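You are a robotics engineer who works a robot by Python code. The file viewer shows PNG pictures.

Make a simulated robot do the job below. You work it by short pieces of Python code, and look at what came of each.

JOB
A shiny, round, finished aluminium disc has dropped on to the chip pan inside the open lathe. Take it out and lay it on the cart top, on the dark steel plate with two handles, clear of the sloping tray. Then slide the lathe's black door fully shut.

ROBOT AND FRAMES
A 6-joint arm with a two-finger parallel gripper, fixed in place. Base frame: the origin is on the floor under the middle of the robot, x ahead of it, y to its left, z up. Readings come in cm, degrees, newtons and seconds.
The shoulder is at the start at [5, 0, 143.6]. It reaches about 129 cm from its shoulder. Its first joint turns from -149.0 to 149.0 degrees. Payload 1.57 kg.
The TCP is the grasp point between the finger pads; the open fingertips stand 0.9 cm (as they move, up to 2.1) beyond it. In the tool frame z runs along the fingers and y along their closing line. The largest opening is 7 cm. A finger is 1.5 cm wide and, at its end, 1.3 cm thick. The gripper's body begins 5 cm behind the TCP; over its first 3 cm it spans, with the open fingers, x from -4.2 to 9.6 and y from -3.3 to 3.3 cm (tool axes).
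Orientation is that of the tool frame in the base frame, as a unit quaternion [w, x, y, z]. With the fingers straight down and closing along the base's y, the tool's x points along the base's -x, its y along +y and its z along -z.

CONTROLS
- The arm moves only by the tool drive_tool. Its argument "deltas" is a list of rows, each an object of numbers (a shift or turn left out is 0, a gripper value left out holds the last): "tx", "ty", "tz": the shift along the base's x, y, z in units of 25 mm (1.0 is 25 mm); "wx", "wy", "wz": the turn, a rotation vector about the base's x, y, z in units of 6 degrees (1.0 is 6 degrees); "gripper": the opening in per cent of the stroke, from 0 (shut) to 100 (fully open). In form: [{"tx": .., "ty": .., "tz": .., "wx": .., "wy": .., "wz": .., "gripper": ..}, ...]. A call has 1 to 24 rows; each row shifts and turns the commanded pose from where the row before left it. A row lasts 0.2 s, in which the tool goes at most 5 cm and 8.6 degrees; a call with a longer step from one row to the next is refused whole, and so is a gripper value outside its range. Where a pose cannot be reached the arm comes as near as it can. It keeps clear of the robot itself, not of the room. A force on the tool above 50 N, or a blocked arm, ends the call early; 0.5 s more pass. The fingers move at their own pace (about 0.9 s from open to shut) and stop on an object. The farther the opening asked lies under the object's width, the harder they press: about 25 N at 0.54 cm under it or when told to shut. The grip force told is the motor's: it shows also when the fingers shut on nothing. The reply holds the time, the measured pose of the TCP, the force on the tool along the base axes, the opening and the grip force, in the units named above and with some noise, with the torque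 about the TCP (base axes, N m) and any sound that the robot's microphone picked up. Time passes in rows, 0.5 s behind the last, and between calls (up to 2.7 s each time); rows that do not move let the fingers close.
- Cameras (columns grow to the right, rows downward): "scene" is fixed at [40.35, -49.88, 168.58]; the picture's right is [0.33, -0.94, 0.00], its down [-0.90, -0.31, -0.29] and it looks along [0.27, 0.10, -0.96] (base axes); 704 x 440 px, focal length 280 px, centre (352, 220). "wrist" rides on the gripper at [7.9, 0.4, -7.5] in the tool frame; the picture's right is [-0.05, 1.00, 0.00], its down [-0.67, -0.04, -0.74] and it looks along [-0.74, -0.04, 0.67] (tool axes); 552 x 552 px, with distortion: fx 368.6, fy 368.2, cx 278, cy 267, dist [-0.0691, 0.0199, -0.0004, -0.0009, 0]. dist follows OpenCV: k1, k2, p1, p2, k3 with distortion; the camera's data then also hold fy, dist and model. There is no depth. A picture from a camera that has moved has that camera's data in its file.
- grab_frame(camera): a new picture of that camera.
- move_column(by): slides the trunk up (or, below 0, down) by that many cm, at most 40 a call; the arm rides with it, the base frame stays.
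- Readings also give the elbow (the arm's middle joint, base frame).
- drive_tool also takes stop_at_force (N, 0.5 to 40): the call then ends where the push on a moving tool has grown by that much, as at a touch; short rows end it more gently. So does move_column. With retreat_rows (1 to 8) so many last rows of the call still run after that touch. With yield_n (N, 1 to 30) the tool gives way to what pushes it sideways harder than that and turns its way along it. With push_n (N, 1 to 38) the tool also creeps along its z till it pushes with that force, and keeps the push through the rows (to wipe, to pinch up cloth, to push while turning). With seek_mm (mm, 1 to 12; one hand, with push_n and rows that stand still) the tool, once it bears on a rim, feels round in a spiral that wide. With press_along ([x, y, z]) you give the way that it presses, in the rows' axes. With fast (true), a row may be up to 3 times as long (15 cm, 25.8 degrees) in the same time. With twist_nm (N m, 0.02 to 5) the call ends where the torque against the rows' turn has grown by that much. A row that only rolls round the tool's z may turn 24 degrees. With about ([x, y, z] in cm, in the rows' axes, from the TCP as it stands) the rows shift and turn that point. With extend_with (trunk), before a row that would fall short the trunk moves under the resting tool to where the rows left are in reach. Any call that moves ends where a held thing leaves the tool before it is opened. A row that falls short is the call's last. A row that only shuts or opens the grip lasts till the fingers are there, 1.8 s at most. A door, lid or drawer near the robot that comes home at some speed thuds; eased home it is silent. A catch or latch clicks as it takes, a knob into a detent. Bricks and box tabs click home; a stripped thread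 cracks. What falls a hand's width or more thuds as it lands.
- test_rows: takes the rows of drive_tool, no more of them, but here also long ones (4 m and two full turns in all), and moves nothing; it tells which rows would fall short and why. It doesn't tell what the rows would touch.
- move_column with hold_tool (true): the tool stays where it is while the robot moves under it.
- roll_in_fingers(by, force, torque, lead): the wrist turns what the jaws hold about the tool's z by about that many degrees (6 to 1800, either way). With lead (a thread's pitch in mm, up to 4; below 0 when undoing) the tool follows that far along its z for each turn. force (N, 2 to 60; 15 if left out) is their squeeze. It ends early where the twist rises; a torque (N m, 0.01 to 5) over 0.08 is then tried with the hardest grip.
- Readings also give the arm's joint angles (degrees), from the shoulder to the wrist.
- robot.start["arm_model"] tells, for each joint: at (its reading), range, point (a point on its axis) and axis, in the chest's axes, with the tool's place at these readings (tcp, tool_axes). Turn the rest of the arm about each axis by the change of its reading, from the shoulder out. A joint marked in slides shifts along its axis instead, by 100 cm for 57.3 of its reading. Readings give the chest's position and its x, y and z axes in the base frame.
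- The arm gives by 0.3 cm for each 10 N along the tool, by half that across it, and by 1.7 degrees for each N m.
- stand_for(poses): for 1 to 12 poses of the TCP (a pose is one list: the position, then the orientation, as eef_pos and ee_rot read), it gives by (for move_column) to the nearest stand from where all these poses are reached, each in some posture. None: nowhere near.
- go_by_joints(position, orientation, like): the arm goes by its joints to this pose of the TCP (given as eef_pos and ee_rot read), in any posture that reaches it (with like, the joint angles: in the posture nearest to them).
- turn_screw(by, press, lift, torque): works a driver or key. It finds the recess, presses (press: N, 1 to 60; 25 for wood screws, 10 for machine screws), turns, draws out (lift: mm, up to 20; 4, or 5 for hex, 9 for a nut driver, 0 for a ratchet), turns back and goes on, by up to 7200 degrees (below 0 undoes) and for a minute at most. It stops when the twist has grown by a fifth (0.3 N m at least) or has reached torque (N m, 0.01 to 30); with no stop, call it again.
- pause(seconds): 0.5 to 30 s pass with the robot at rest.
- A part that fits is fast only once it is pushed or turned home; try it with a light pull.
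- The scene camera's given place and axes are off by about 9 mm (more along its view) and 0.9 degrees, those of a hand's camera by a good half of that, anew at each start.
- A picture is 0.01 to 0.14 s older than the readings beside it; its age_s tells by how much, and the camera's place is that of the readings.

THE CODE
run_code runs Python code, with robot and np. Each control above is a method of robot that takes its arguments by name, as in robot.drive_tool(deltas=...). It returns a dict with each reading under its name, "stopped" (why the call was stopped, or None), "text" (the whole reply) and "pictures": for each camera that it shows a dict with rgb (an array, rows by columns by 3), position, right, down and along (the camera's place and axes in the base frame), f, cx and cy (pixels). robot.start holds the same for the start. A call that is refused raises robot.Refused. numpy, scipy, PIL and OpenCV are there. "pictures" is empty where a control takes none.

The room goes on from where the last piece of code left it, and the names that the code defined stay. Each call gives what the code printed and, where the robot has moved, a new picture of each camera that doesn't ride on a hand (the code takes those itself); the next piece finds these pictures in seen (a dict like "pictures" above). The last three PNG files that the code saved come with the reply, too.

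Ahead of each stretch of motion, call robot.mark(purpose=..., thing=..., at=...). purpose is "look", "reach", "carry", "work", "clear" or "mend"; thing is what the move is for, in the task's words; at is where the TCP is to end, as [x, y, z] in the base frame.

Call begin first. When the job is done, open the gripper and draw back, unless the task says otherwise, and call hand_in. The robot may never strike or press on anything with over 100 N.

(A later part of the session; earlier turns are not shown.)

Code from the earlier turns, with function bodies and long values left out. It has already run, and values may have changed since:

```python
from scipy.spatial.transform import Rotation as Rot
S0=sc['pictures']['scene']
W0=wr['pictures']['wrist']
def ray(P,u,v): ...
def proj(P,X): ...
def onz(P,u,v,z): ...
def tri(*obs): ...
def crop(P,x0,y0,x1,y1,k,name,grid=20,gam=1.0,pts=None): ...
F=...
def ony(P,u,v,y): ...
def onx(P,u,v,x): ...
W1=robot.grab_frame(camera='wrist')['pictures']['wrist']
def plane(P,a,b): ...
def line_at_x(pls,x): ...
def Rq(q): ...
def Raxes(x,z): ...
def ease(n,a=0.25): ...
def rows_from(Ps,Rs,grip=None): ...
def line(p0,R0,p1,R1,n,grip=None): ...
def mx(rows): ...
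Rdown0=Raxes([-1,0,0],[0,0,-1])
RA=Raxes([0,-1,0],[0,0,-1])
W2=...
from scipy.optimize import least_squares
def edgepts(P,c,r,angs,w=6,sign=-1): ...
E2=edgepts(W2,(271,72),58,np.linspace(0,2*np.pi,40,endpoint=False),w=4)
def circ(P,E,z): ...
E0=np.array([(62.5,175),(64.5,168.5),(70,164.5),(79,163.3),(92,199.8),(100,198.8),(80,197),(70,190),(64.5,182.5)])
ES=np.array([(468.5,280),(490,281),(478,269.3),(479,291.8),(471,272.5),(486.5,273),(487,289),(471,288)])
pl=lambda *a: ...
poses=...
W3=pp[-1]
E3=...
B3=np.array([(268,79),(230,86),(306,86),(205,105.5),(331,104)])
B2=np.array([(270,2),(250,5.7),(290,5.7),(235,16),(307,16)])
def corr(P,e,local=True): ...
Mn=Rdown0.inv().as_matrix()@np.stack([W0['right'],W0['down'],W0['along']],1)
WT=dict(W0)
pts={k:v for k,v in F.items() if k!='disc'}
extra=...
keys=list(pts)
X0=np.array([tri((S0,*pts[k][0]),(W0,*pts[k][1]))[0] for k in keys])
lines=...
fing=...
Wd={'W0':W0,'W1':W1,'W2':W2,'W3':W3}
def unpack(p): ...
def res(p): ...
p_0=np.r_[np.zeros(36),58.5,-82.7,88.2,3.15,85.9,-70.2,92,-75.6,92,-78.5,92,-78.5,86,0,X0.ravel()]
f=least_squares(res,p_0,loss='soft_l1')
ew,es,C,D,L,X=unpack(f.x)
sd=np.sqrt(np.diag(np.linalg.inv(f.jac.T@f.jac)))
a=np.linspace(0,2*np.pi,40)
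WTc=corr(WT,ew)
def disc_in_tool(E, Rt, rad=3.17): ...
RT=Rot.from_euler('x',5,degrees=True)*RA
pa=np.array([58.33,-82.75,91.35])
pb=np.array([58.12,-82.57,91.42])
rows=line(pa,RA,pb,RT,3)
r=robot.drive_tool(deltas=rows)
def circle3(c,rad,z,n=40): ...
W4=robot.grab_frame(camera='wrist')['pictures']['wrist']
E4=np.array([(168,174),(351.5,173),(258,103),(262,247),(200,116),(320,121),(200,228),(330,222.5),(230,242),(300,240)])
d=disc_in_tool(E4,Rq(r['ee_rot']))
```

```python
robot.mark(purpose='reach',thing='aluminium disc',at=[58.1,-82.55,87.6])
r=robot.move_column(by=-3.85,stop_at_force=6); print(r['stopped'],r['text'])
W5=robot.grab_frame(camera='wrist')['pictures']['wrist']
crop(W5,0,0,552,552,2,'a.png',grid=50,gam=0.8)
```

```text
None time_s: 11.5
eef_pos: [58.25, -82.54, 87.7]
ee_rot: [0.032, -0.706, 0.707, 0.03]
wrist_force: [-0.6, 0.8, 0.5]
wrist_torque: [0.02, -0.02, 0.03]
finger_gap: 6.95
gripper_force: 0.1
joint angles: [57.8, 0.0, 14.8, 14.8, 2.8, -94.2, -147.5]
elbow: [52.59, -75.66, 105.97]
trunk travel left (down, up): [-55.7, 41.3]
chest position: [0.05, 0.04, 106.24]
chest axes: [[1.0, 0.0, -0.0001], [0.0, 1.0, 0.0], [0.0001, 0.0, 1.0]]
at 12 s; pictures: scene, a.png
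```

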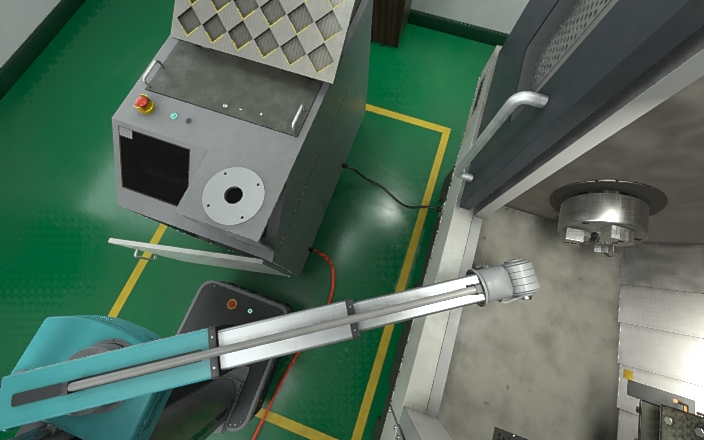

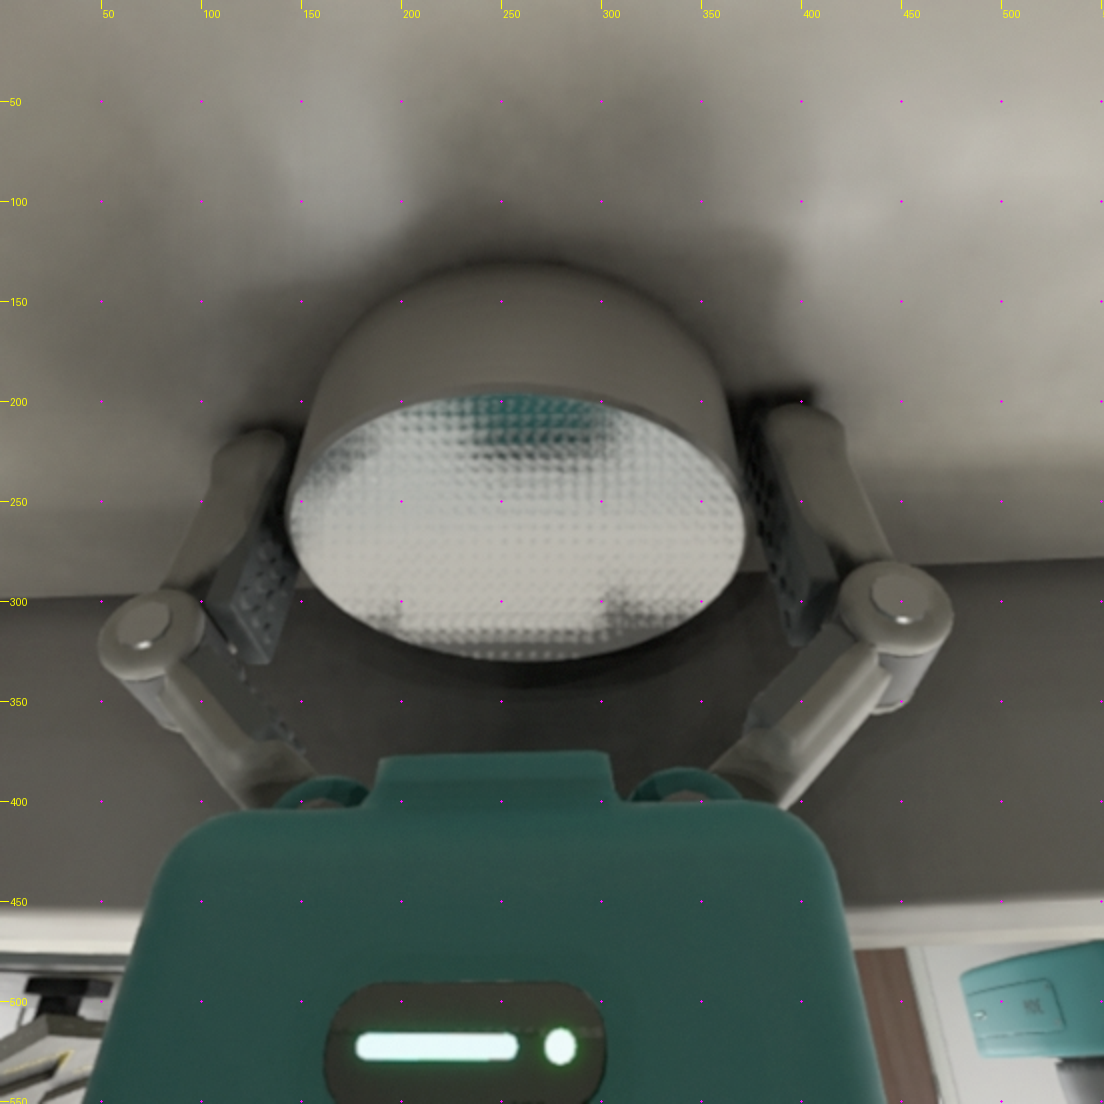

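```python
robot.mark(purpose='reach',thing='aluminium disc',at=[58.2,-82.55,87.7])
r=robot.drive_tool(deltas=[{'gripper':0}]); print(r['stopped'],r['text'])
W6=robot.grab_frame(camera='wrist')['pictures']['wrist']
crop(W6,0,0,552,552,2,'a.png',grid=50,gam=0.8)
```

```text
None time_s: 12.6
eef_pos: [58.02, -82.53, 87.85]
ee_rot: [0.028, -0.706, 0.707, 0.03]
wrist_force: [-0.2, -3.3, 19.0]
mean force: [-0.43, -1.95, 11.76]
wrist_torque: [-0.15, -0.06, -0.01]
finger_gap: 6.33
gripper_force: 24.3
joint angles: [57.8, 0.0, 14.8, 14.8, 2.6, -94.2, -147.5]
elbow: [52.84, -76.07, 106.4]
joints allow a turn about the tool's z of: [320.0, -20.0]
trunk travel left (down, up): [-55.7, 41.3]
chest position: [-0.05, 0.08, 106.2]
chest axes: [[1.0, 0.0, 0.0011], [0.0, 1.0, -0.0012], [-0.0011, 0.0012, 1.0]]
at 13 s; pictures: scene, a.png
```

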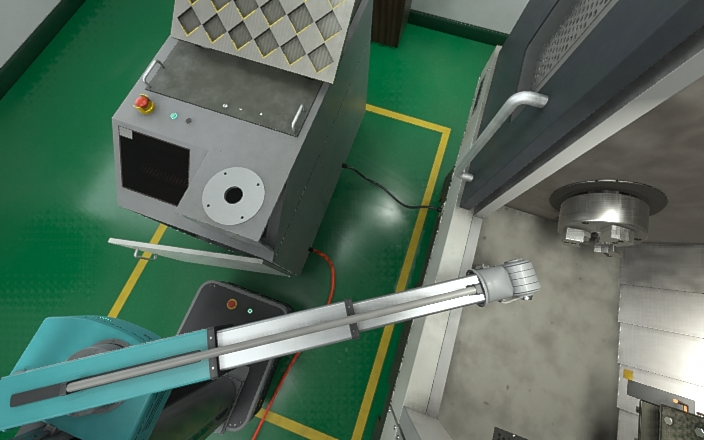

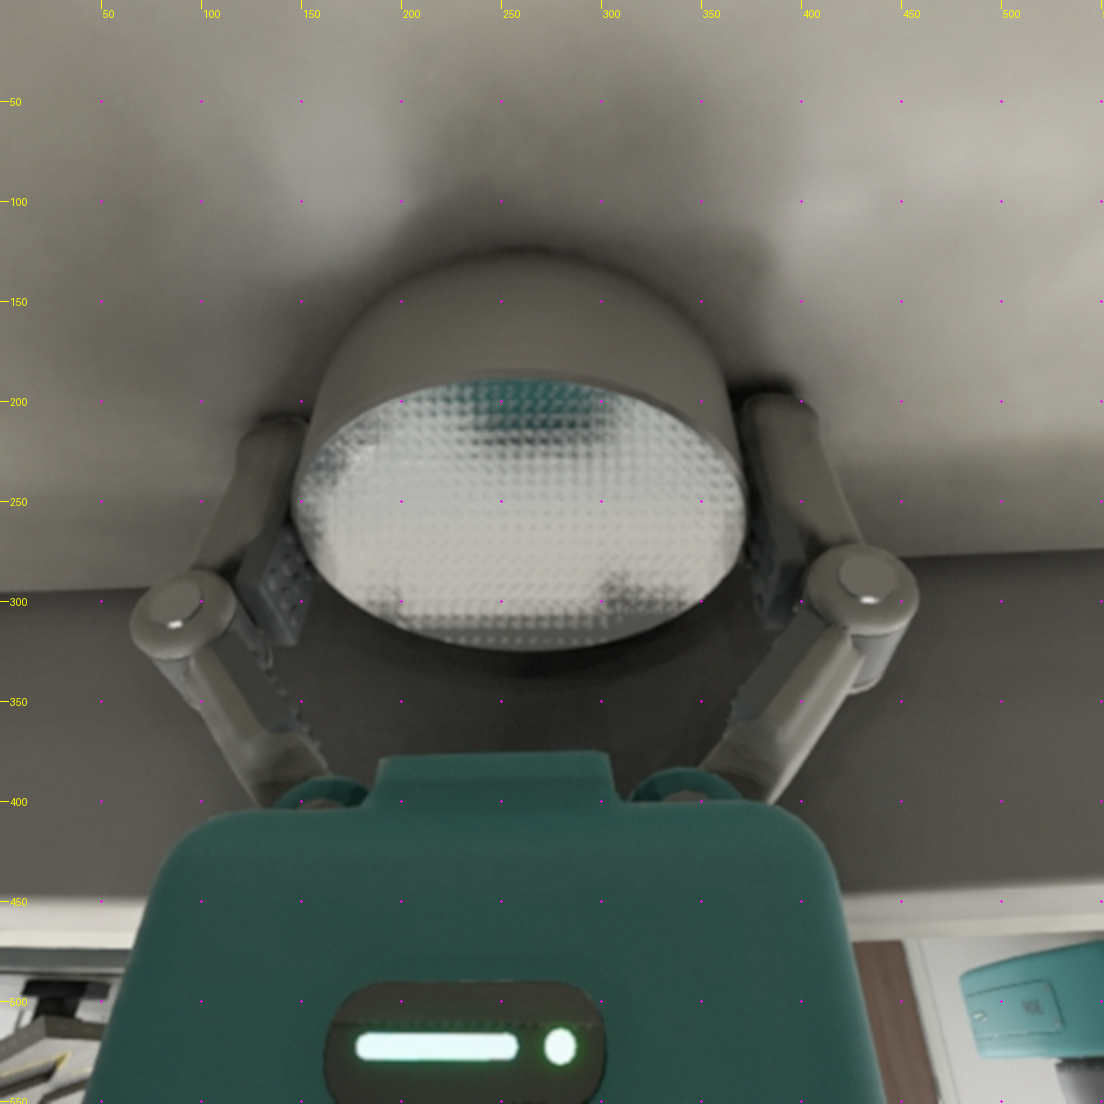

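```python
robot.mark(purpose='carry',thing='aluminium disc',at=[96,2,88.5])
r=robot.move_column(by=11); print(r['stopped'],r['text'])
W7=robot.grab_frame(camera='wrist')['pictures']['wrist']
crop(W7,0,0,552,552,2,'a.png',grid=50,gam=0.8)
Sc=corr(S0,es)
for z in (86,87,87.6):
  print(z,[(n,onz(Sc,u,v,z)[:2]) for n,(u,v) in {'pl a':(297,136.5),'pl b':(144.7,88.5),'pl d':(322.5,81.5),'s1':(224.7,105),'s2':(240,108.6),'s3':(260.5,113.5),'hfoot':(303,110)}.items()])
print('tray',onz(Sc,332.5,83.3,92.5),onz(Sc,170,35,92.5))
```

```text
None time_s: 14.4
eef_pos: [58.15, -82.55, 98.67]
ee_rot: [0.031, -0.705, 0.708, 0.032]
wrist_force: [-0.6, -0.7, -1.7]
wrist_torque: [0.02, 0.01, 0.01]
finger_gap: 6.33
gripper_force: 23.8
joint angles: [57.7, 0.0, 14.8, 14.8, 2.7, -94.3, -147.5]
elbow: [52.88, -75.9, 117.43]
trunk travel left (down, up): [-66.7, 30.3]
chest position: [-0.06, 0.08, 117.23]
chest axes: [[1.0, 0.0, -0.0003], [0.0, 1.0, 0.0003], [0.0003, -0.0003, 1.0]]
86 [('pl a', array([ 85.52, -14.53])), ('pl b', array([85.53, 45.33])), ('pl d', array([109.99, -14.41])), ('s1', array([88.81, 14.69])), ('s2', array([89.25,  8.89])), ('s3', array([89.81,  1.18])), ('hfoot', array([ 96.16, -12.38]))]
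87 [('pl a', array([ 84.98, -14.96])), ('pl b', array([84.99, 44.18])), ('pl d', array([109.15, -14.84])), ('s1', array([88.23, 13.91])), ('s2', array([88.67,  8.18])), ('s3', array([89.22,  0.56])), ('hfoot', array([ 95.49, -12.83]))]
87.6 [('pl a', array([ 84.65, -15.22])), ('pl b', array([84.66, 43.5 ])), ('pl d', array([108.65, -15.1 ])), ('s1', array([87.88, 13.45])), ('s2', array([88.31,  7.75])), ('s3', array([88.86,  0.19])), ('hfoot', array([ 95.09, -13.11]))]
tray [104.98 -20.67  92.5 ] [105.36  41.77  92.5 ]
at 14 s; pictures: scene, a.png
```

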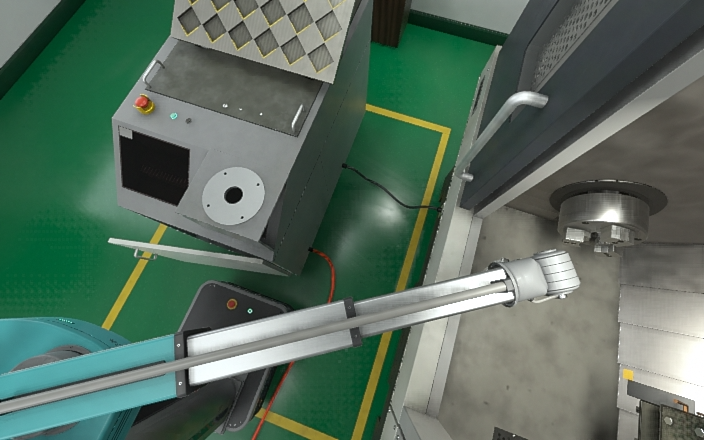

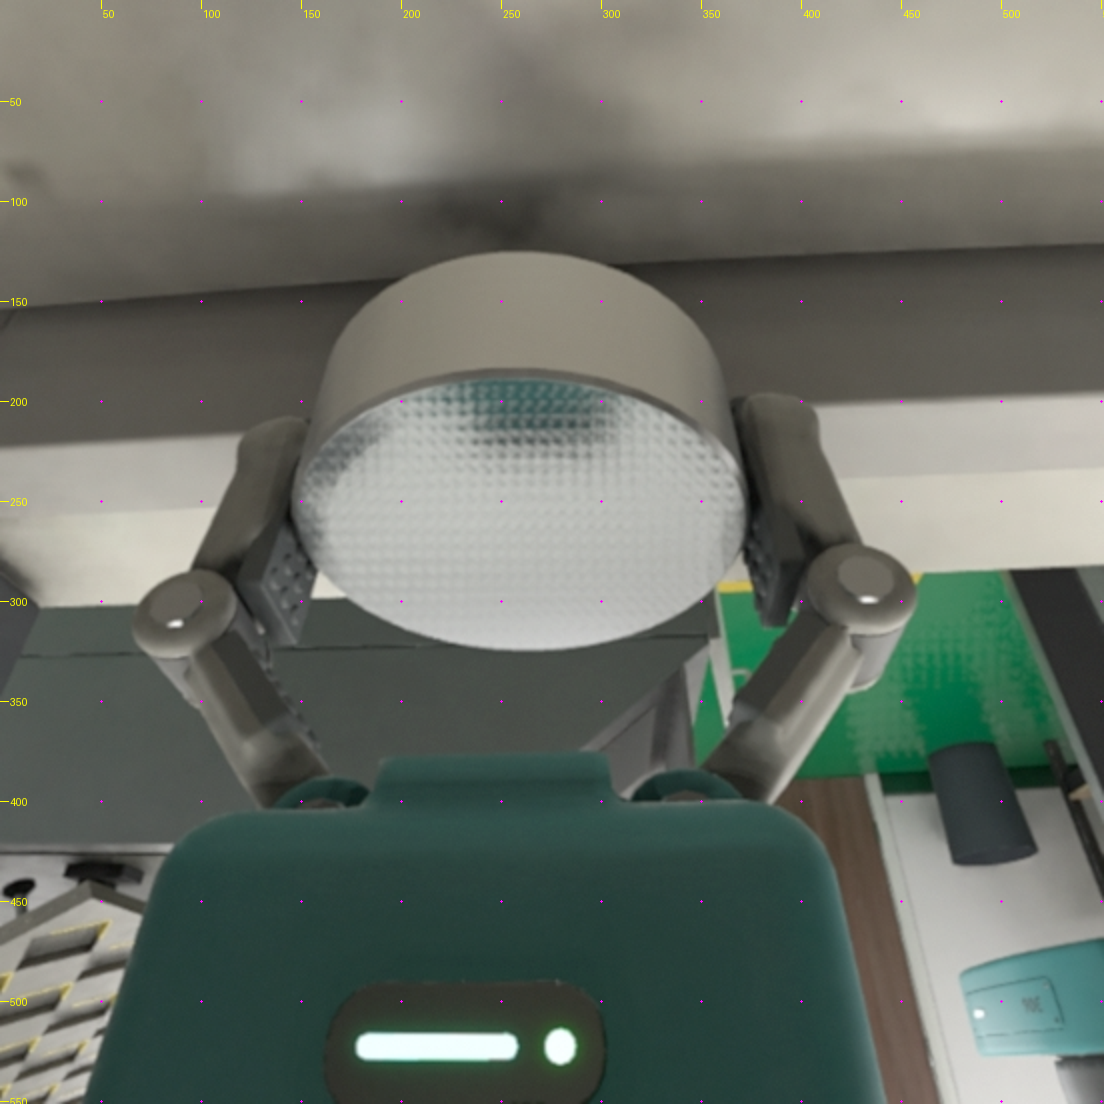

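```python
def bez(P,n,a=0.2):
    P=np.array(P,float);t=np.linspace(0,1,400)[:,None]
    B=(1-t)**3*P[0]+3*(1-t)**2*t*P[1]+3*(1-t)*t**2*P[2]+t**3*P[3]
    s=np.r_[0,np.cumsum(np.linalg.norm(np.diff(B,axis=0),axis=1))];s/=s[-1]
    e=ease(n,a);return np.stack([np.interp(e,s,B[:,i]) for i in range(3)],1)
z=98.63
Ps=bez([(58.13,-82.55,z),(62,-52,z),(87,-20,z),(96,6,z)],24)
rows=rows_from(Ps,[RT]*25);print(mx(rows));t=robot.test_rows(deltas=rows)['text'];print(t)
if 'every row' in t:
    robot.mark(purpose='carry',thing='aluminium disc',at=[96,6,88.5])
    r=robot.drive_tool(deltas=rows);print(r['stopped'],r['text'])
    W8=robot.grab_frame(camera='wrist')['pictures']['wrist']
    crop(W8,0,0,552,552,2,'a.png',grid=50,gam=0.8)
```

```text
(np.float64(4.70933146331059), np.float64(0.0))
would fall short: row 14 (row 14: the arm can't take that pose from this posture; short by 1.2 cm and 0.0 degrees; another posture of the arm reaches the last pose; with extend_with the robot looks for a place from which the rows are in reach)
at 14 s; pictures: scene
```

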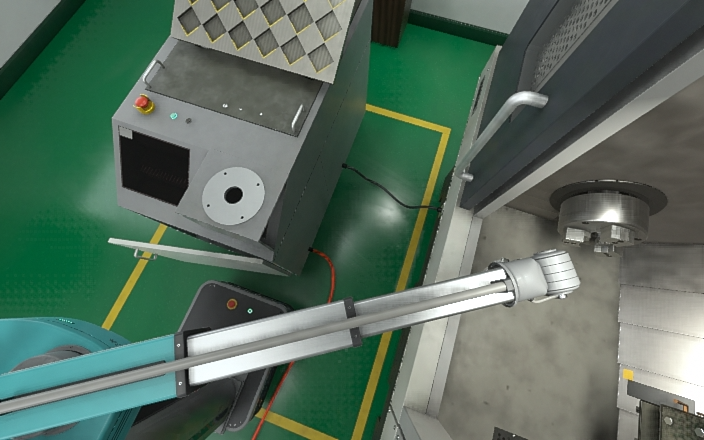

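```python
print(Ps[12:17],np.hypot(Ps[:,0]-5,Ps[:,1]))
cands={}
for nm,P in {'a':[(58.13,-82.55,z),(62,-52,z),(87,-20,z),(96,6,z)],'b':[(58.13,-82.55,z),(63,-55,z),(91,-25,z),(96,6,z)],'c':[(58.13,-82.55,z),(62,-55,z),(82,-20,z),(96,6,z)],'d':[(58.13,-82.55,z),(64,-58,z),(88,-22,z),(96,5,z)]}.items():
    Ps=bez(P,24);rows=rows_from(Ps,[RT]*25);cands[nm]=(Ps,rows);print(nm,mx(rows),robot.test_rows(deltas=rows)['text'])
```

```text
[[ 74.72 -37.38  98.63]
 [ 76.91 -33.21  98.63]
 [ 79.12 -29.05  98.63]
 [ 81.34 -24.9   98.63]
 [ 83.56 -20.75  98.63]] [98.17 97.59 95.94 93.54 90.78 88.09 85.74 83.74 82.1  80.82 79.9  79.34
 79.11 79.21 79.61 80.3  81.25 82.44 83.83 85.39 87.08 88.7  90.03 90.9
 91.2 ]
a (np.float64(4.70933146331059), np.float64(0.0)) would fall short: row 14 (row 14: the arm can't take that pose from this posture; short by 1.2 cm and 0.0 degrees; another posture of the arm reaches the last pose; with extend_with the robot looks for a place from which the rows are in reach)
b (np.float64(4.71162785920329), np.float64(0.0)) would fall short: row 14 (row 14: the arm can't take that pose from this posture; short by 1.2 cm and 0.0 degrees; another posture of the arm reaches the last pose; with extend_with the robot looks for a place from which the rows are in reach)
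c (np.float64(4.7111420879327355), np.float64(0.0)) would fall short: row 14 (row 14: the arm can't take that pose from this posture; short by 1.2 cm and 0.0 degrees; another posture of the arm reaches the last pose; with extend_with the robot looks for a place from which the rows are in reach)
d (np.float64(4.651554592215579), np.float64(0.0)) would fall short: row 14 (row 14: the arm can't take that pose from this posture; short by 1.2 cm and 0.0 degrees; another posture of the arm reaches the last pose; with extend_with the robot looks for a place from which the rows are in reach)
at 14 s; pictures: scene
```

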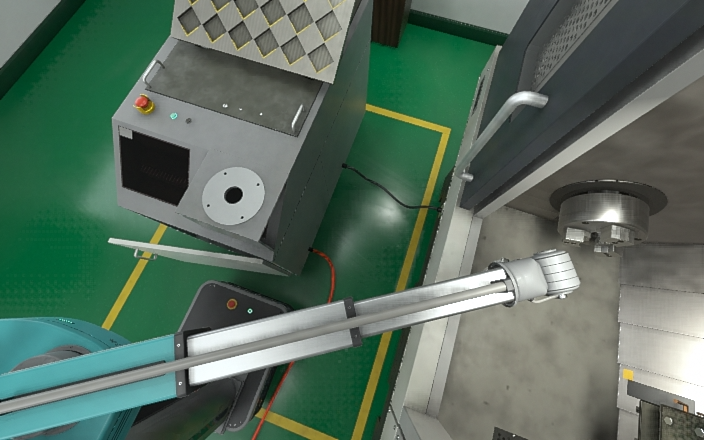

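```python
def tt(rows): 
    return robot.test_rows(deltas=rows)['text'][:130]
Ps,rows=cands['a']
print('13',tt(rows[:13]));print('14',tt(rows[:14]));print('15',tt(rows[:15]))
print('long to 14',tt(rows_from([Ps[0],Ps[14]],[RT]*2)))
print('long to end',tt(rows_from([Ps[0],Ps[-1]],[RT]*2)))
for dz in(-0.3,-0.15,0.15,0.3):
    Q=Ps.copy();Q[1:,2]+=dz;print(dz,tt(rows_from(Q,[RT]*25)))
for n in (12,20,22,23):
    Q=bez([(58.13,-82.55,z),(62,-52,z),(87,-20,z),(96,6,z)],n);print(n,tt(rows_from(Q,[RT]*(n+1))))
```

```text
13 every row is in reach
14 would fall short: row 14 (row 14: the arm can't take that pose from this posture; short by 1.2 cm and 0.0 degrees; another posture
15 would fall short: row 14 (row 14: the arm can't take that pose from this posture; short by 1.2 cm and 0.0 degrees; another posture
long to 14 every row is in reach
long to end would fall short: row 1 (row 1: the arm can't take that pose from this posture; short by 30.1 cm and 0.0 degrees; another posture 
-0.3 would fall short: row 1, 16, 20 (row 1: the arm can't take that pose from this posture; short by 0.5 cm and 0.0 degrees; no clear 
-0.15 would fall short: row 5, 13, 16, 20 (row 5: the arm can't take that pose from this posture; short by 3.6 cm and 0.0 degrees; anoth
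0.15 would fall short: row 13, 16, 20 (row 13: the arm can't take that pose from this posture; short by 1.2 cm and 0.0 degrees; another
0.3 would fall short: row 1, 16, 20 (row 1: the arm can't take that pose from this posture; short by 0.6 cm and 0.0 degrees; no clear 
12 would fall short: row 8, 9, 10, 11 (row 8: the arm can't take that pose from this posture; short by 5.9 cm and 0.0 degrees; anothe
20 would fall short: row 10, 14, 15 (row 10: the arm can't take that pose from this posture; short by 3.7 cm and 0.0 degrees; another
22 would fall short: row 10, 15 (row 10: the arm can't take that pose from this posture; short by 0.9 cm and 0.0 degrees; another pos
23 would fall short: row 14 (row 14: the arm can't take that pose from this posture; short by 1.3 cm and 0.0 degrees; another posture
at 14 s; pictures: scene
```

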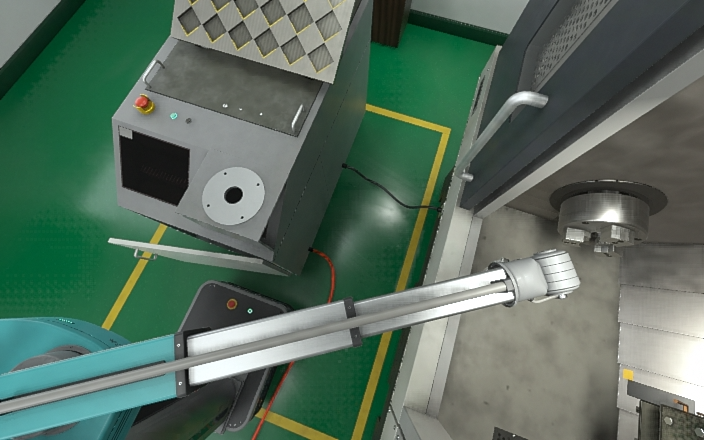

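```python
for dz in(-0.1,-0.07,-0.05,-0.03,-0.015,0.015,0.03,0.05,0.07,0.1):
    Q=Ps.copy();Q[1:,2]+=dz;print(dz,tt(rows_from(Q,[RT]*25)))
```

```text
-0.1 would fall short: row 5, 13, 16, 20 (row 5: the arm can't take that pose from this posture; short by 1.2 cm and 0.0 degrees; anoth
-0.07 would fall short: row 5, 13, 16, 20 (row 5: the arm can't take that pose from this posture; short by 1.2 cm and 0.0 degrees; anoth
-0.05 would fall short: row 16, 20 (row 16: the arm can't take that pose from this posture; short by 3.5 cm and 0.0 degrees; another pos
-0.03 would fall short: row 14 (row 14: the arm can't take that pose from this posture; short by 1.2 cm and 0.0 degrees; another posture
-0.015 would fall short: row 14 (row 14: the arm can't take that pose from this posture; short by 1.2 cm and 0.0 degrees; another posture
0.015 would fall short: row 14 (row 14: the arm can't take that pose from this posture; short by 1.2 cm and 0.0 degrees; another posture
0.03 would fall short: row 14 (row 14: the arm can't take that pose from this posture; short by 2.4 cm and 0.0 degrees; another posture
0.05 would fall short: row 14 (row 14: the arm can't take that pose from this posture; short by 2.4 cm and 0.0 degrees; another posture
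0.07 would fall short: row 14 (row 14: the arm can't take that pose from this posture; short by 3.6 cm and 0.0 degrees; another posture
0.1 would fall short: row 14 (row 14: the arm can't take that pose from this posture; short by 4.8 cm and 0.0 degrees; another posture
at 14 s; pictures: scene
```

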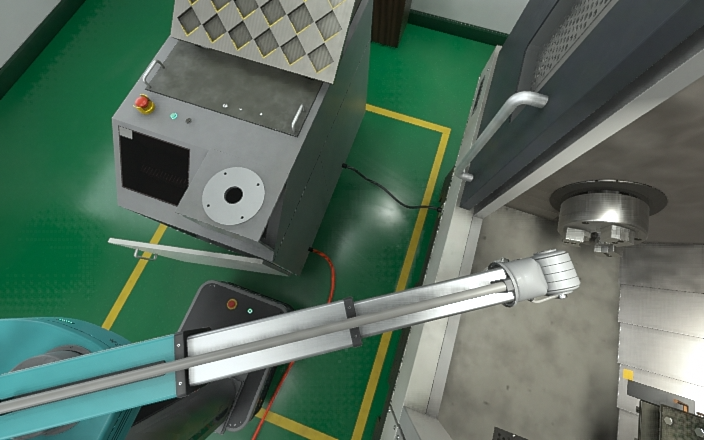

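```python
import time
t0=time.time();ok=[]
s=np.linspace(0,1,25)
for nm in 'abcd':
  for dz in(-0.1,-0.06,-0.03,0.04,0.08):
    Q=cands[nm][0].copy();Q[:,2]+=dz*s;rr=rows_from(Q,[RT]*25);t=tt(rr);print(nm,dz,t[:50],t[85:115])
    if 'every' in t: ok.append((nm,dz,rr))
print(time.time()-t0,len(ok))
```

```text
a -0.1 would fall short: row 14 (row 14: the arm can't ta rt by 1.2 cm and 0.0 degrees; 
a -0.06 would fall short: row 14 (row 14: the arm can't ta rt by 1.2 cm and 0.0 degrees; 
a -0.03 would fall short: row 14 (row 14: the arm can't ta rt by 1.2 cm and 0.0 degrees; 
a 0.04 would fall short: row 14 (row 14: the arm can't ta rt by 1.2 cm and 0.0 degrees; 
a 0.08 would fall short: row 14 (row 14: the arm can't ta rt by 1.2 cm and 0.0 degrees; 
b -0.1 would fall short: row 14 (row 14: the arm can't ta rt by 1.2 cm and 0.0 degrees; 
b -0.06 would fall short: row 14 (row 14: the arm can't ta rt by 1.2 cm and 0.0 degrees; 
b -0.03 would fall short: row 14 (row 14: the arm can't ta rt by 1.2 cm and 0.0 degrees; 
b 0.04 would fall short: row 14 (row 14: the arm can't ta rt by 1.2 cm and 0.0 degrees; 
b 0.08 would fall short: row 14 (row 14: the arm can't ta rt by 1.2 cm and 0.0 degrees; 
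c -0.1 would fall short: row 14 (row 14: the arm can't ta rt by 1.2 cm and 0.0 degrees; 
c -0.06 would fall short: row 14 (row 14: the arm can't ta rt by 1.2 cm and 0.0 degrees; 
c -0.03 would fall short: row 14 (row 14: the arm can't ta rt by 1.2 cm and 0.0 degrees; 
c 0.04 would fall short: row 14 (row 14: the arm can't ta rt by 1.2 cm and 0.0 degrees; 
c 0.08 would fall short: row 14 (row 14: the arm can't ta rt by 1.2 cm and 0.0 degrees; 
d -0.1 would fall short: row 14 (row 14: the arm can't ta rt by 1.2 cm and 0.0 degrees; 
d -0.06 would fall short: row 14 (row 14: the arm can't ta rt by 1.2 cm and 0.0 degrees; 
d -0.03 would fall short: row 14 (row 14: the arm can't ta rt by 1.2 cm and 0.0 degrees; 
d 0.04 would fall short: row 14 (row 14: the arm can't ta rt by 1.2 cm and 0.0 degrees; 
d 0.08 would fall short: row 14 (row 14: the arm can't ta rt by 1.2 cm and 0.0 degrees; 
3.2140793800354004 0
at 14 s; pictures: scene
```

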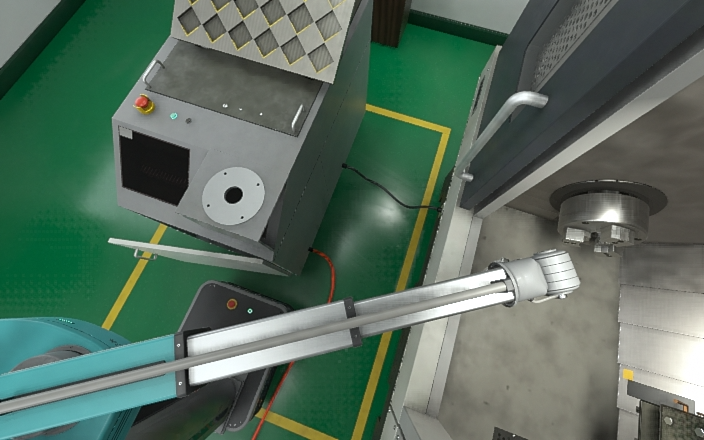

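```python
best=None
for n,a in [(24,0.15),(24,0.25),(24,0.1),(24,0.28),(23,0.15),(23,0.1),(22,0.1),(22,0.15),(24,0.12),(24,0.17),(24,0.23)]:
    Q=bez([(58.13,-82.55,z),(62,-52,z),(87,-20,z),(96,6,z)],n,a);rr=rows_from(Q,[RT]*(n+1));t=tt(rr);print(n,a,round(mx(rr)[0],2),t[:40],t[85:105])
    if 'every' in t and mx(rr)[0]<4.98 and best is None: best=rr
if best is not None:
    robot.mark(purpose='carry',thing='aluminium disc',at=[96,6,88.5])
    r=robot.drive_tool(deltas=best);print(r['stopped'],r['text'])
    W8=robot.grab_frame(camera='wrist')['pictures']['wrist']
    crop(W8,0,0,552,552,2,'a.png',grid=50,gam=0.8)
```

```text
24 0.15 4.52 would fall short: row 14 (row 14: the ar rt by 1.2 cm and 0.0
24 0.25 4.92 would fall short: row 14 (row 14: the ar rt by 1.3 cm and 0.0
24 0.1 4.34 would fall short: row 14 (row 14: the ar rt by 1.1 cm and 0.0
24 0.28 5.05 would fall short: row 11, 16 (row 11: th  short by 0.9 cm and
23 0.15 4.71 would fall short: row 14 (row 14: the ar rt by 1.2 cm and 0.0
23 0.1 4.52 would fall short: row 14 (row 14: the ar rt by 1.2 cm and 0.0
22 0.1 4.73 would fall short: row 14 (row 14: the ar rt by 1.2 cm and 0.0
22 0.15 4.93 would fall short: row 14 (row 14: the ar rt by 1.3 cm and 0.0
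24 0.12 4.41 would fall short: row 14 (row 14: the ar rt by 1.1 cm and 0.0
24 0.17 4.59 would fall short: row 14 (row 14: the ar rt by 1.2 cm and 0.0
24 0.23 4.83 would fall short: row 14 (row 14: the ar rt by 1.3 cm and 0.0
at 14 s; pictures: scene
```

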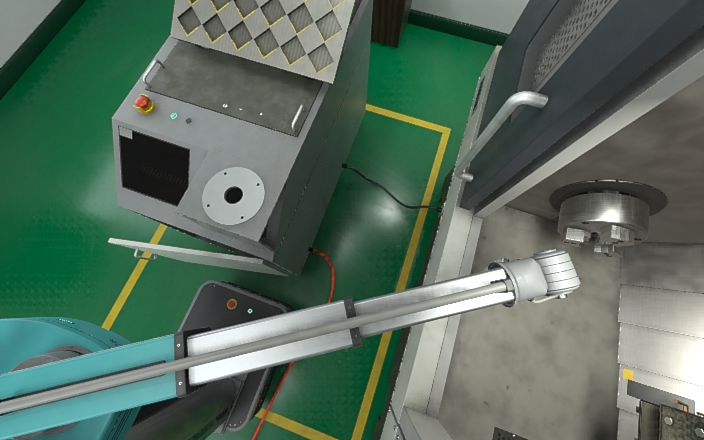

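```python
robot.mark(purpose='carry',thing='aluminium disc',at=[96,6,88.5])
r=robot.drive_tool(deltas=cands['a'][1]);print(r['stopped'],r['text'])
W8=robot.grab_frame(camera='wrist')['pictures']['wrist']
crop(W8,0,0,552,552,2,'a.png',grid=50,gam=0.8)
```

```text
None time_s: 16.3
eef_pos: [63.13, -62.26, 98.61]
ee_rot: [0.031, -0.705, 0.708, 0.032]
wrist_force: [0.4, 0.1, -1.8]
wrist_torque: [-0.01, -0.03, -0.01]
finger_gap: 6.33
gripper_force: 23.8
joint angles: [47.6, 0.0, 11.0, 11.0, 3.4, -93.8, -137.4]
elbow: [56.63, -56.35, 117.09]
out of reach, approached as far as the arm can: row 7 (row 7: the arm can't take that pose from this posture; short by 3.7 cm and 0.0 degrees)
joints allow a turn about the tool's z of: [310.0, -30.0]
trunk travel left (down, up): [-66.7, 30.3]
chest position: [-0.06, 0.11, 117.18]
chest axes: [[1.0, 0.0, -0.0002], [0.0, 1.0, 0.0], [0.0002, 0.0, 1.0]]
at 16 s; pictures: scene, a.png
```

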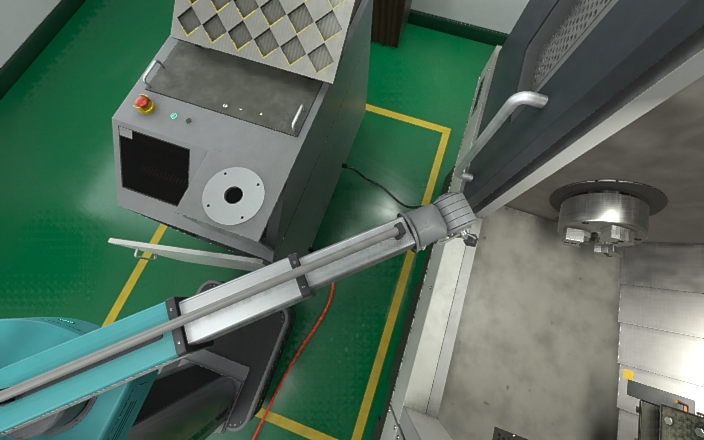

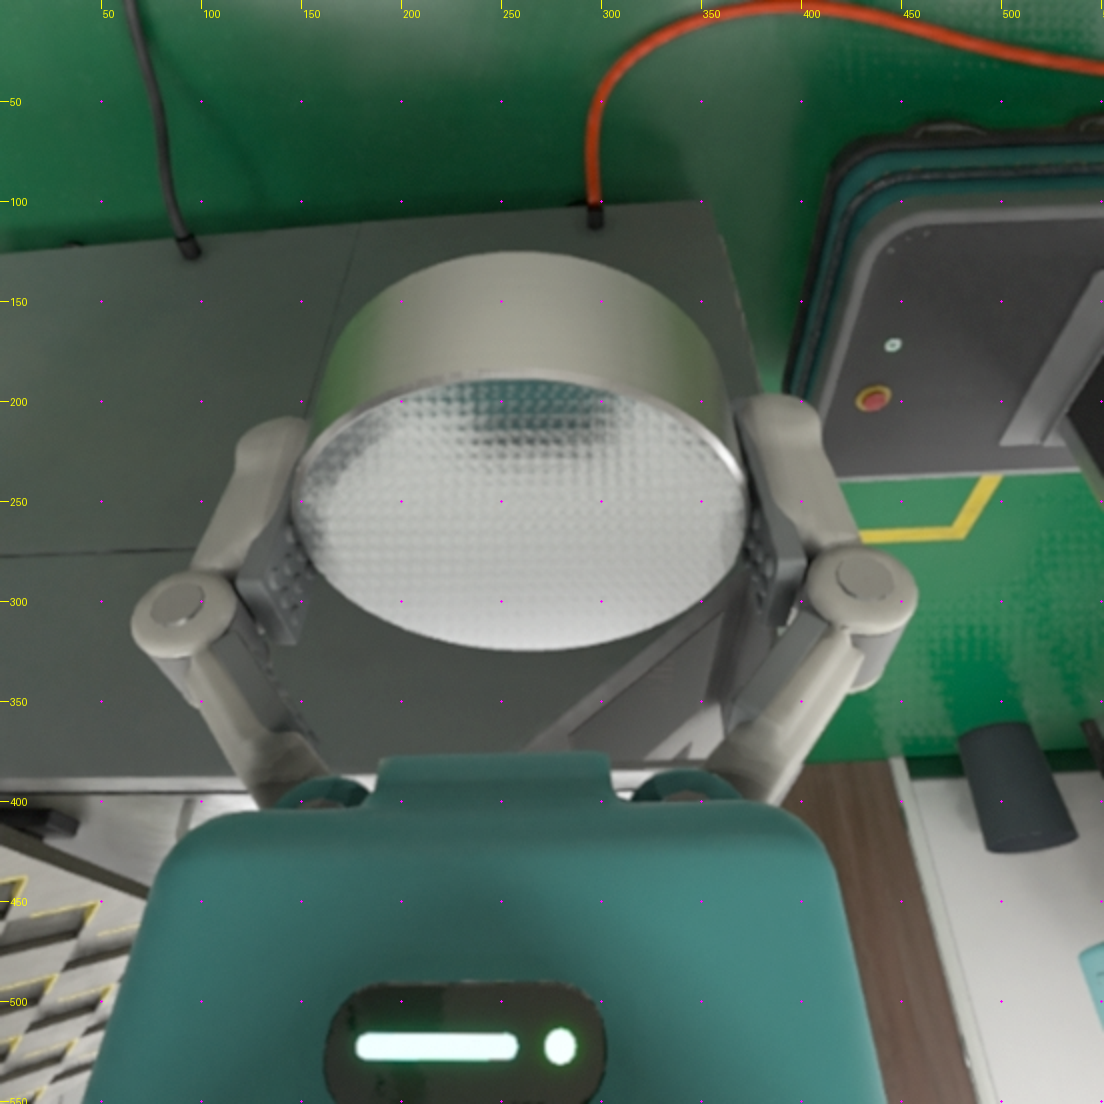

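```python
pc=np.array(r['eef_pos']);z=pc[2]
def rest(n,dz=0,a=0.2):
    Q=bez([pc,(72,-42,z),(89,-18,z),(96,6,z)],n,a);Q[1:,2]+=dz;return rows_from(Q,[RT]*(n+1))
for n in (19,24):
  for dz in(-0.2,-0.1,-0.05,0,0.05,0.1,0.2):
    rr=rest(n,dz);t=tt(rr);print(n,dz,round(mx(rr)[0],2),t[:45],t[85:115])
```

```text
19 -0.2 4.66 would fall short: row 1, 5, 14 (row 1: the ar ; short by 0.6 cm and 0.0 degr
19 -0.1 4.66 would fall short: row 3, 16 (row 3: the arm c hort by 3.9 cm and 0.0 degrees
19 -0.05 4.66 would fall short: row 3, 16 (row 3: the arm c hort by 2.9 cm and 0.0 degrees
19 0 4.66 would fall short: row 3, 16 (row 3: the arm c hort by 1.9 cm and 0.0 degrees
19 0.05 4.66 would fall short: row 3, 16 (row 3: the arm c hort by 1.0 cm and 0.0 degrees
19 0.1 4.66 would fall short: row 5, 14 (row 5: the arm c hort by 4.9 cm and 0.0 degrees
19 0.2 4.66 would fall short: row 5, 14 (row 5: the arm c hort by 2.4 cm and 0.0 degrees
24 -0.2 3.69 would fall short: row 1, 5, 14 (row 1: the ar ; short by 0.4 cm and 0.0 degr
24 -0.1 3.69 would fall short: row 2, 5, 14 (row 2: the ar ; short by 0.9 cm and 0.0 degr
24 -0.05 3.69 would fall short: row 3, 16, 20 (row 3: the a e; short by 2.6 cm and 0.0 deg
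24 0 3.69 would fall short: row 3, 16, 20 (row 3: the a e; short by 0.9 cm and 0.0 deg
24 0.05 3.69 would fall short: row 4, 16, 20 (row 4: the a e; short by 3.5 cm and 0.0 deg
24 0.1 3.69 would fall short: row 5, 14 (row 5: the arm c hort by 3.8 cm and 0.0 degrees
24 0.2 3.69 would fall short: row 5, 14 (row 5: the arm c hort by 1.3 cm and 0.0 degrees
at 16 s; pictures: scene
```

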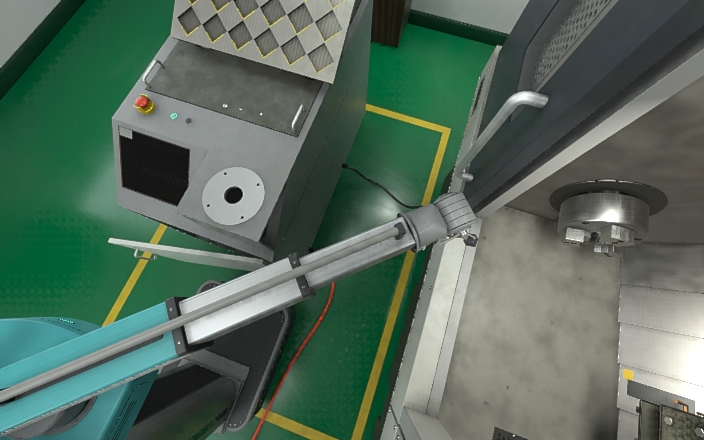

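```python
def short(rows):
    t=robot.test_rows(deltas=rows)['text'];return t[:t.find('(')]+t[t.find('short by'):t.find('short by')+32] if 'would' in t else t
n=19;Q=bez([pc,(72,-42,z),(89,-18,z),(96,6,z)],n)
s=ease(n,0.2)
# untilt in the first rows
f=np.minimum(1,np.arange(n+1)/2)
Rs=[Rot.from_euler('x',5*(1-k),degrees=True)*RA for k in f]
Q2=Q.copy();Q2[:,2]+=[-18.6*(np.cos(np.radians(5*(1-k)))-np.cos(np.radians(5))) for k in f]
print('untilt',short(rows_from(Q2,Rs)))
az=np.degrees(np.arctan2(Q[:,1],Q[:,0]-5))
print('turn along',short(rows_from(Q,[Rot.from_euler('z',a-az[0],degrees=True)*RT for a in az])))
u=np.array([pc[0]-5,pc[1],0]);u/=np.linalg.norm(u)
print('radial in',short(rows_from([pc-u*i*1.5 for i in range(20)],[RT]*20)))
print('radial out',short(rows_from([pc+u*i*1.0 for i in range(20)],[RT]*20)))
print('still',short([{'tx':0}]*20))
print('yaw',short([{'wz':-0.5}]*20))
c=np.array([5,0,0]);
print('arc',short(rows_from([c+Rot.from_euler('z',2.5*i,degrees=True).apply(pc-c) for i in range(20)],[Rot.from_euler('z',2.5*i,degrees=True)*RT for i in range(20)])))
print('arc fixed',short(rows_from([c+Rot.from_euler('z',2.5*i,degrees=True).apply(pc-c) for i in range(20)],[RT]*20)))
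for dz in(-1,-0.5,-0.3,-0.2,-0.1,0.1,0.2,0.3,0.5,1):print(dz,short([{'tz':dz/2.5}]))
```

```text
untilt would fall short: row 3, 16 short by 1.9 cm and 0.0 degrees;
turn along would fall short: row 3, 16 short by 1.9 cm and 1.0 degrees;
radial in would fall short: row 3 short by 0.8 cm and 0.0 degrees;
radial out would fall short: row 3 short by 1.1 cm and 0.0 degrees;
still every row is in reach
yaw would fall short: row 3 short by 0.3 cm and 3.0 degrees;
arc would fall short: row 3 short by 1.2 cm and 1.0 degrees;
arc fixed would fall short: row 3 short by 1.2 cm and 0.0 degrees;
-1 would fall short: row 1 short by 1.1 cm and 0.0 degrees;
-0.5 would fall short: row 1 short by 0.6 cm and 0.0 degrees;
-0.3 would fall short: row 1 short by 0.4 cm and 0.0 degrees;
-0.2 would fall short: row 1 short by 0.3 cm and 0.0 degrees;
-0.1 every row is in reach
0.1 every row is in reach
0.2 every row is in reach
0.3 every row is in reach
0.5 would fall short: row 1 short by 0.4 cm and 0.0 degrees;
1 would fall short: row 1 short by 0.9 cm and 0.0 degrees;
at 16 s; pictures: scene
```

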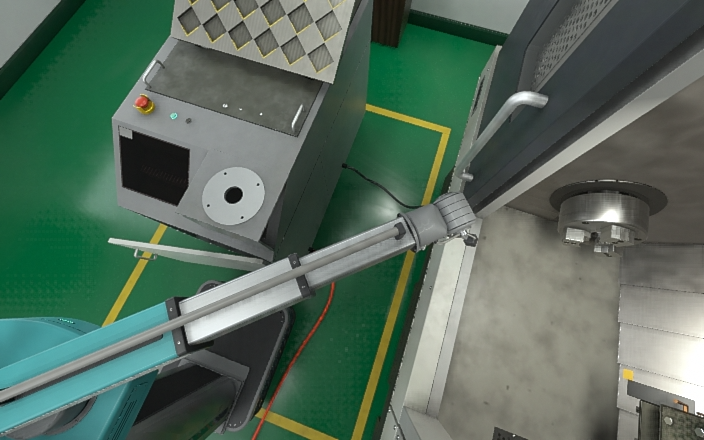

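```python
for off in(0,0.06,0.08,0.1,0.12,0.15,0.25):
  for ramp in(-0.05,0,0.05,0.1):
    rr=[{'wz':-0.5,'tz':ramp/2.5} for i in range(20)];rr[0]['tz']+=off/2.5
    print(off,ramp,short(rr))
for k in range(1,8):print(k,short([{'wz':-0.5}]*k), '|',short([{'wz':-0.05}]*k))
```

```text
0 -0.05 would fall short: row 2, 5, 10, 17 short by 0.3 cm and 3.0 degrees;
0 0 would fall short: row 3 short by 0.3 cm and 3.0 degrees;
0 0.05 would fall short: row 13, 17 short by 0.3 cm and 3.0 degrees;
0 0.1 would fall short: row 7, 10, 13, 16, 19 short by 0.3 cm and 3.0 degrees;
0.06 -0.05 would fall short: row 3, 6, 11, 18 short by 0.4 cm and 3.0 degrees;
0.06 0 would fall short: row 5 short by 0.3 cm and 3.0 degrees;
0.06 0.05 would fall short: row 12, 16 short by 0.3 cm and 3.0 degrees;
0.06 0.1 would fall short: row 6, 9, 12, 17 short by 0.3 cm and 3.0 degrees;
0.08 -0.05 would fall short: row 3, 6, 11, 18 short by 0.3 cm and 3.0 degrees;
0.08 0 would fall short: row 5 short by 0.3 cm and 3.0 degrees;
0.08 0.05 would fall short: row 12, 16 short by 0.3 cm and 3.0 degrees;
0.08 0.1 would fall short: row 6, 9, 12, 17 short by 0.3 cm and 3.0 degrees;
0.1 -0.05 would fall short: row 3, 6, 11, 18 short by 0.3 cm and 3.0 degrees;
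0.1 0 would fall short: row 5 short by 0.3 cm and 3.0 degrees;
0.1 0.05 would fall short: row 12, 16 short by 0.3 cm and 3.0 degrees;
0.1 0.1 would fall short: row 6, 9, 12, 17 short by 0.3 cm and 3.0 degrees;
0.12 -0.05 would fall short: row 3, 6, 11, 18 short by 0.3 cm and 3.0 degrees;
0.12 0 would fall short: row 6 short by 0.3 cm and 3.0 degrees;
0.12 0.05 would fall short: row 11, 15 short by 0.3 cm and 3.0 degrees;
0.12 0.1 would fall short: row 6, 9, 12, 17 short by 0.3 cm and 3.0 degrees;
0.15 -0.05 would fall short: row 6, 11, 18 short by 0.3 cm and 3.0 degrees;
0.15 0 would fall short: row 9 short by 0.3 cm and 3.0 degrees;
0.15 0.05 would fall short: row 11, 15 short by 0.3 cm and 3.0 degrees;
0.15 0.1 would fall short: row 5, 8, 11, 14, 17 short by 0.3 cm and 3.0 degrees;
0.25 -0.05 would fall short: row 4, 8, 15, 20 short by 0.3 cm and 3.0 degrees;
0.25 0 every row is in reach
0.25 0.05 would fall short: row 8, 13, 17 short by 0.3 cm and 3.0 degrees;
0.25 0.1 would fall short: row 7, 10, 13, 16, 19 short by 0.3 cm and 3.0 degrees;
1 every row is in reach | every row is in reach
2 every row is in reach | every row is in reach
3 would fall short: row 3 short by 0.3 cm and 3.0 degrees; | every row is in reach
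4 would fall short: row 3 short by 0.3 cm and 3.0 degrees; | every row is in reach
5 would fall short: row 3 short by 0.3 cm and 3.0 degrees; | every row is in reach
6 would fall short: row 3 short by 0.3 cm and 3.0 degrees; | every row is in reach
7 would fall short: row 3 short by 0.3 cm and 3.0 degrees; | every row is in reach
at 16 s; pictures: scene
```

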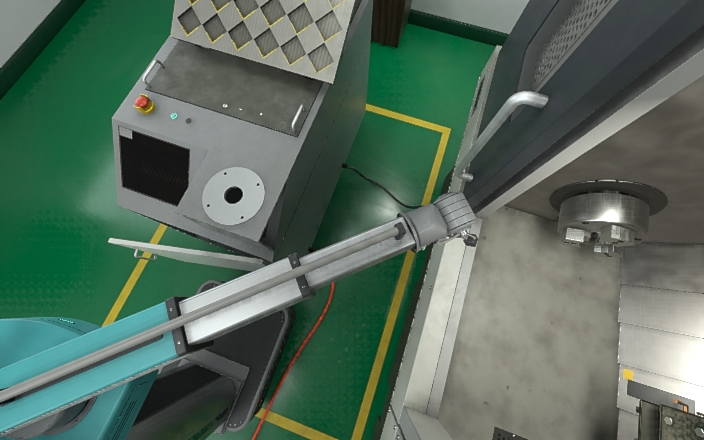

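```python
n=19;Q0=bez([pc,(72,-42,z),(89,-18,z),(96,6,z)],n)
k=np.arange(n+1)
res_={}
for tau in(1.5,3,5,8):
  for A in(0.3,0.4,0.5,0.6,0.75,0.9,1.1):
    Q=Q0.copy();Q[:,2]+=A*(1-np.exp(-k/tau));t=short(rows_from(Q,[RT]*(n+1)));res_[tau,A]=t;print(tau,A,t[:50])
```

```text
1.5 0.3 would fall short: row 16 short by 2.3 cm and 0.0 d
1.5 0.4 would fall short: row 14 short by 1.2 cm and 0.0 d
1.5 0.5 would fall short: row 14 short by 3.6 cm and 0.0 d
1.5 0.6 would fall short: row 2, 16 short by 1.9 cm and 0.
1.5 0.75 would fall short: row 1, 14 short by 0.6 cm and 0.
1.5 0.9 would fall short: row 1, 13, 16 short by 0.7 cm an
1.5 1.1 would fall short: row 1, 12, 14 short by 0.9 cm an
3 0.3 would fall short: row 5, 13, 16 short by 1.2 cm an
3 0.4 would fall short: row 14 short by 1.2 cm and 0.0 d
3 0.5 would fall short: row 14 short by 3.6 cm and 0.0 d
3 0.6 would fall short: row 13, 16 short by 2.4 cm and 0
3 0.75 would fall short: row 8, 14 short by 1.2 cm and 0.
3 0.9 would fall short: row 2, 13, 16 short by 1.9 cm an
3 1.1 would fall short: row 2, 12, 14 short by 2.8 cm an
5 0.3 would fall short: row 5, 13, 16 short by 3.6 cm an
5 0.4 would fall short: row 5, 13, 16 short by 1.2 cm an
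5 0.5 would fall short: row 14 short by 3.6 cm and 0.0 d
5 0.6 would fall short: row 13, 16 short by 1.2 cm and 0
5 0.75 would fall short: row 12, 14 short by 2.3 cm and 0
5 0.9 would fall short: row 8, 14 short by 2.3 cm and 0.
5 1.1 would fall short: row 4, 12, 14 short by 1.2 cm an
8 0.3 would fall short: row 5, 13, 16 short by 4.8 cm an
8 0.4 would fall short: row 5, 12, 14 short by 2.4 cm an
8 0.5 would fall short: row 5, 12, 14 short by 1.2 cm an
8 0.6 would fall short: row 14 short by 3.6 cm and 0.0 d
8 0.75 would fall short: row 13, 16 short by 3.5 cm and 0
8 0.9 would fall short: row 12, 14 short by 2.3 cm and 0
8 1.1 would fall short: row 8, 13, 16 short by 1.2 cm an
at 16 s; pictures: scene
```

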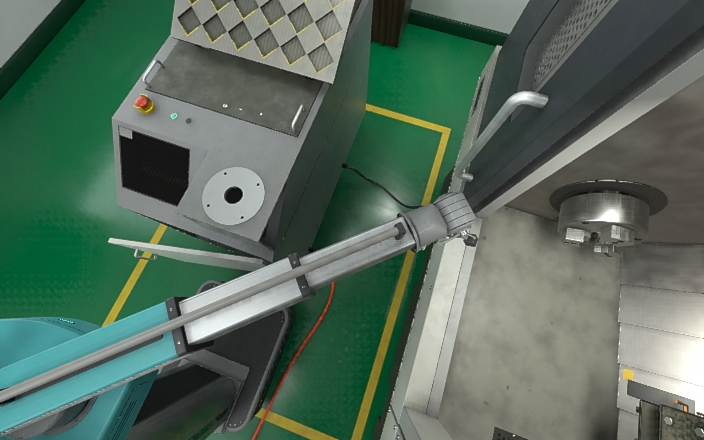

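```python
def wxyz(R): q=R.as_quat();return [float(q[3]),float(q[0]),float(q[1]),float(q[2])]
robot.mark(purpose='carry',thing='aluminium disc',at=[96,6,88.5])
try:
    r=robot.go_by_joints(position=[96,6,98.68],orientation=wxyz(RT),like=[-2.8,0,12.4,12.4,5,-89.7,-87.2]);print(r['stopped'],r['text'])
    W8=robot.grab_frame(camera='wrist')['pictures']['wrist']
    crop(W8,0,0,552,552,2,'a.png',grid=50,gam=0.8)
except robot.Refused as e: print('refused',e)
```

```text
None time_s: 20.9
eef_pos: [95.95, 5.89, 98.54]
ee_rot: [0.031, -0.705, 0.708, 0.029]
wrist_force: [-0.6, -0.3, -1.0]
wrist_torque: [0.02, 0.03, -0.01]
finger_gap: 6.33
gripper_force: 24.0
joint angles: [-2.8, 0.0, 12.3, 12.3, 4.8, -89.5, -87.1]
elbow: [86.04, 3.86, 116.84]
trunk travel left (down, up): [-66.7, 30.3]
chest position: [-0.05, 0.11, 117.22]
chest axes: [[1.0, 0.0, -0.0004], [0.0, 1.0, 0.0], [0.0004, 0.0, 1.0]]
at 21 s; pictures: scene, a.png
```

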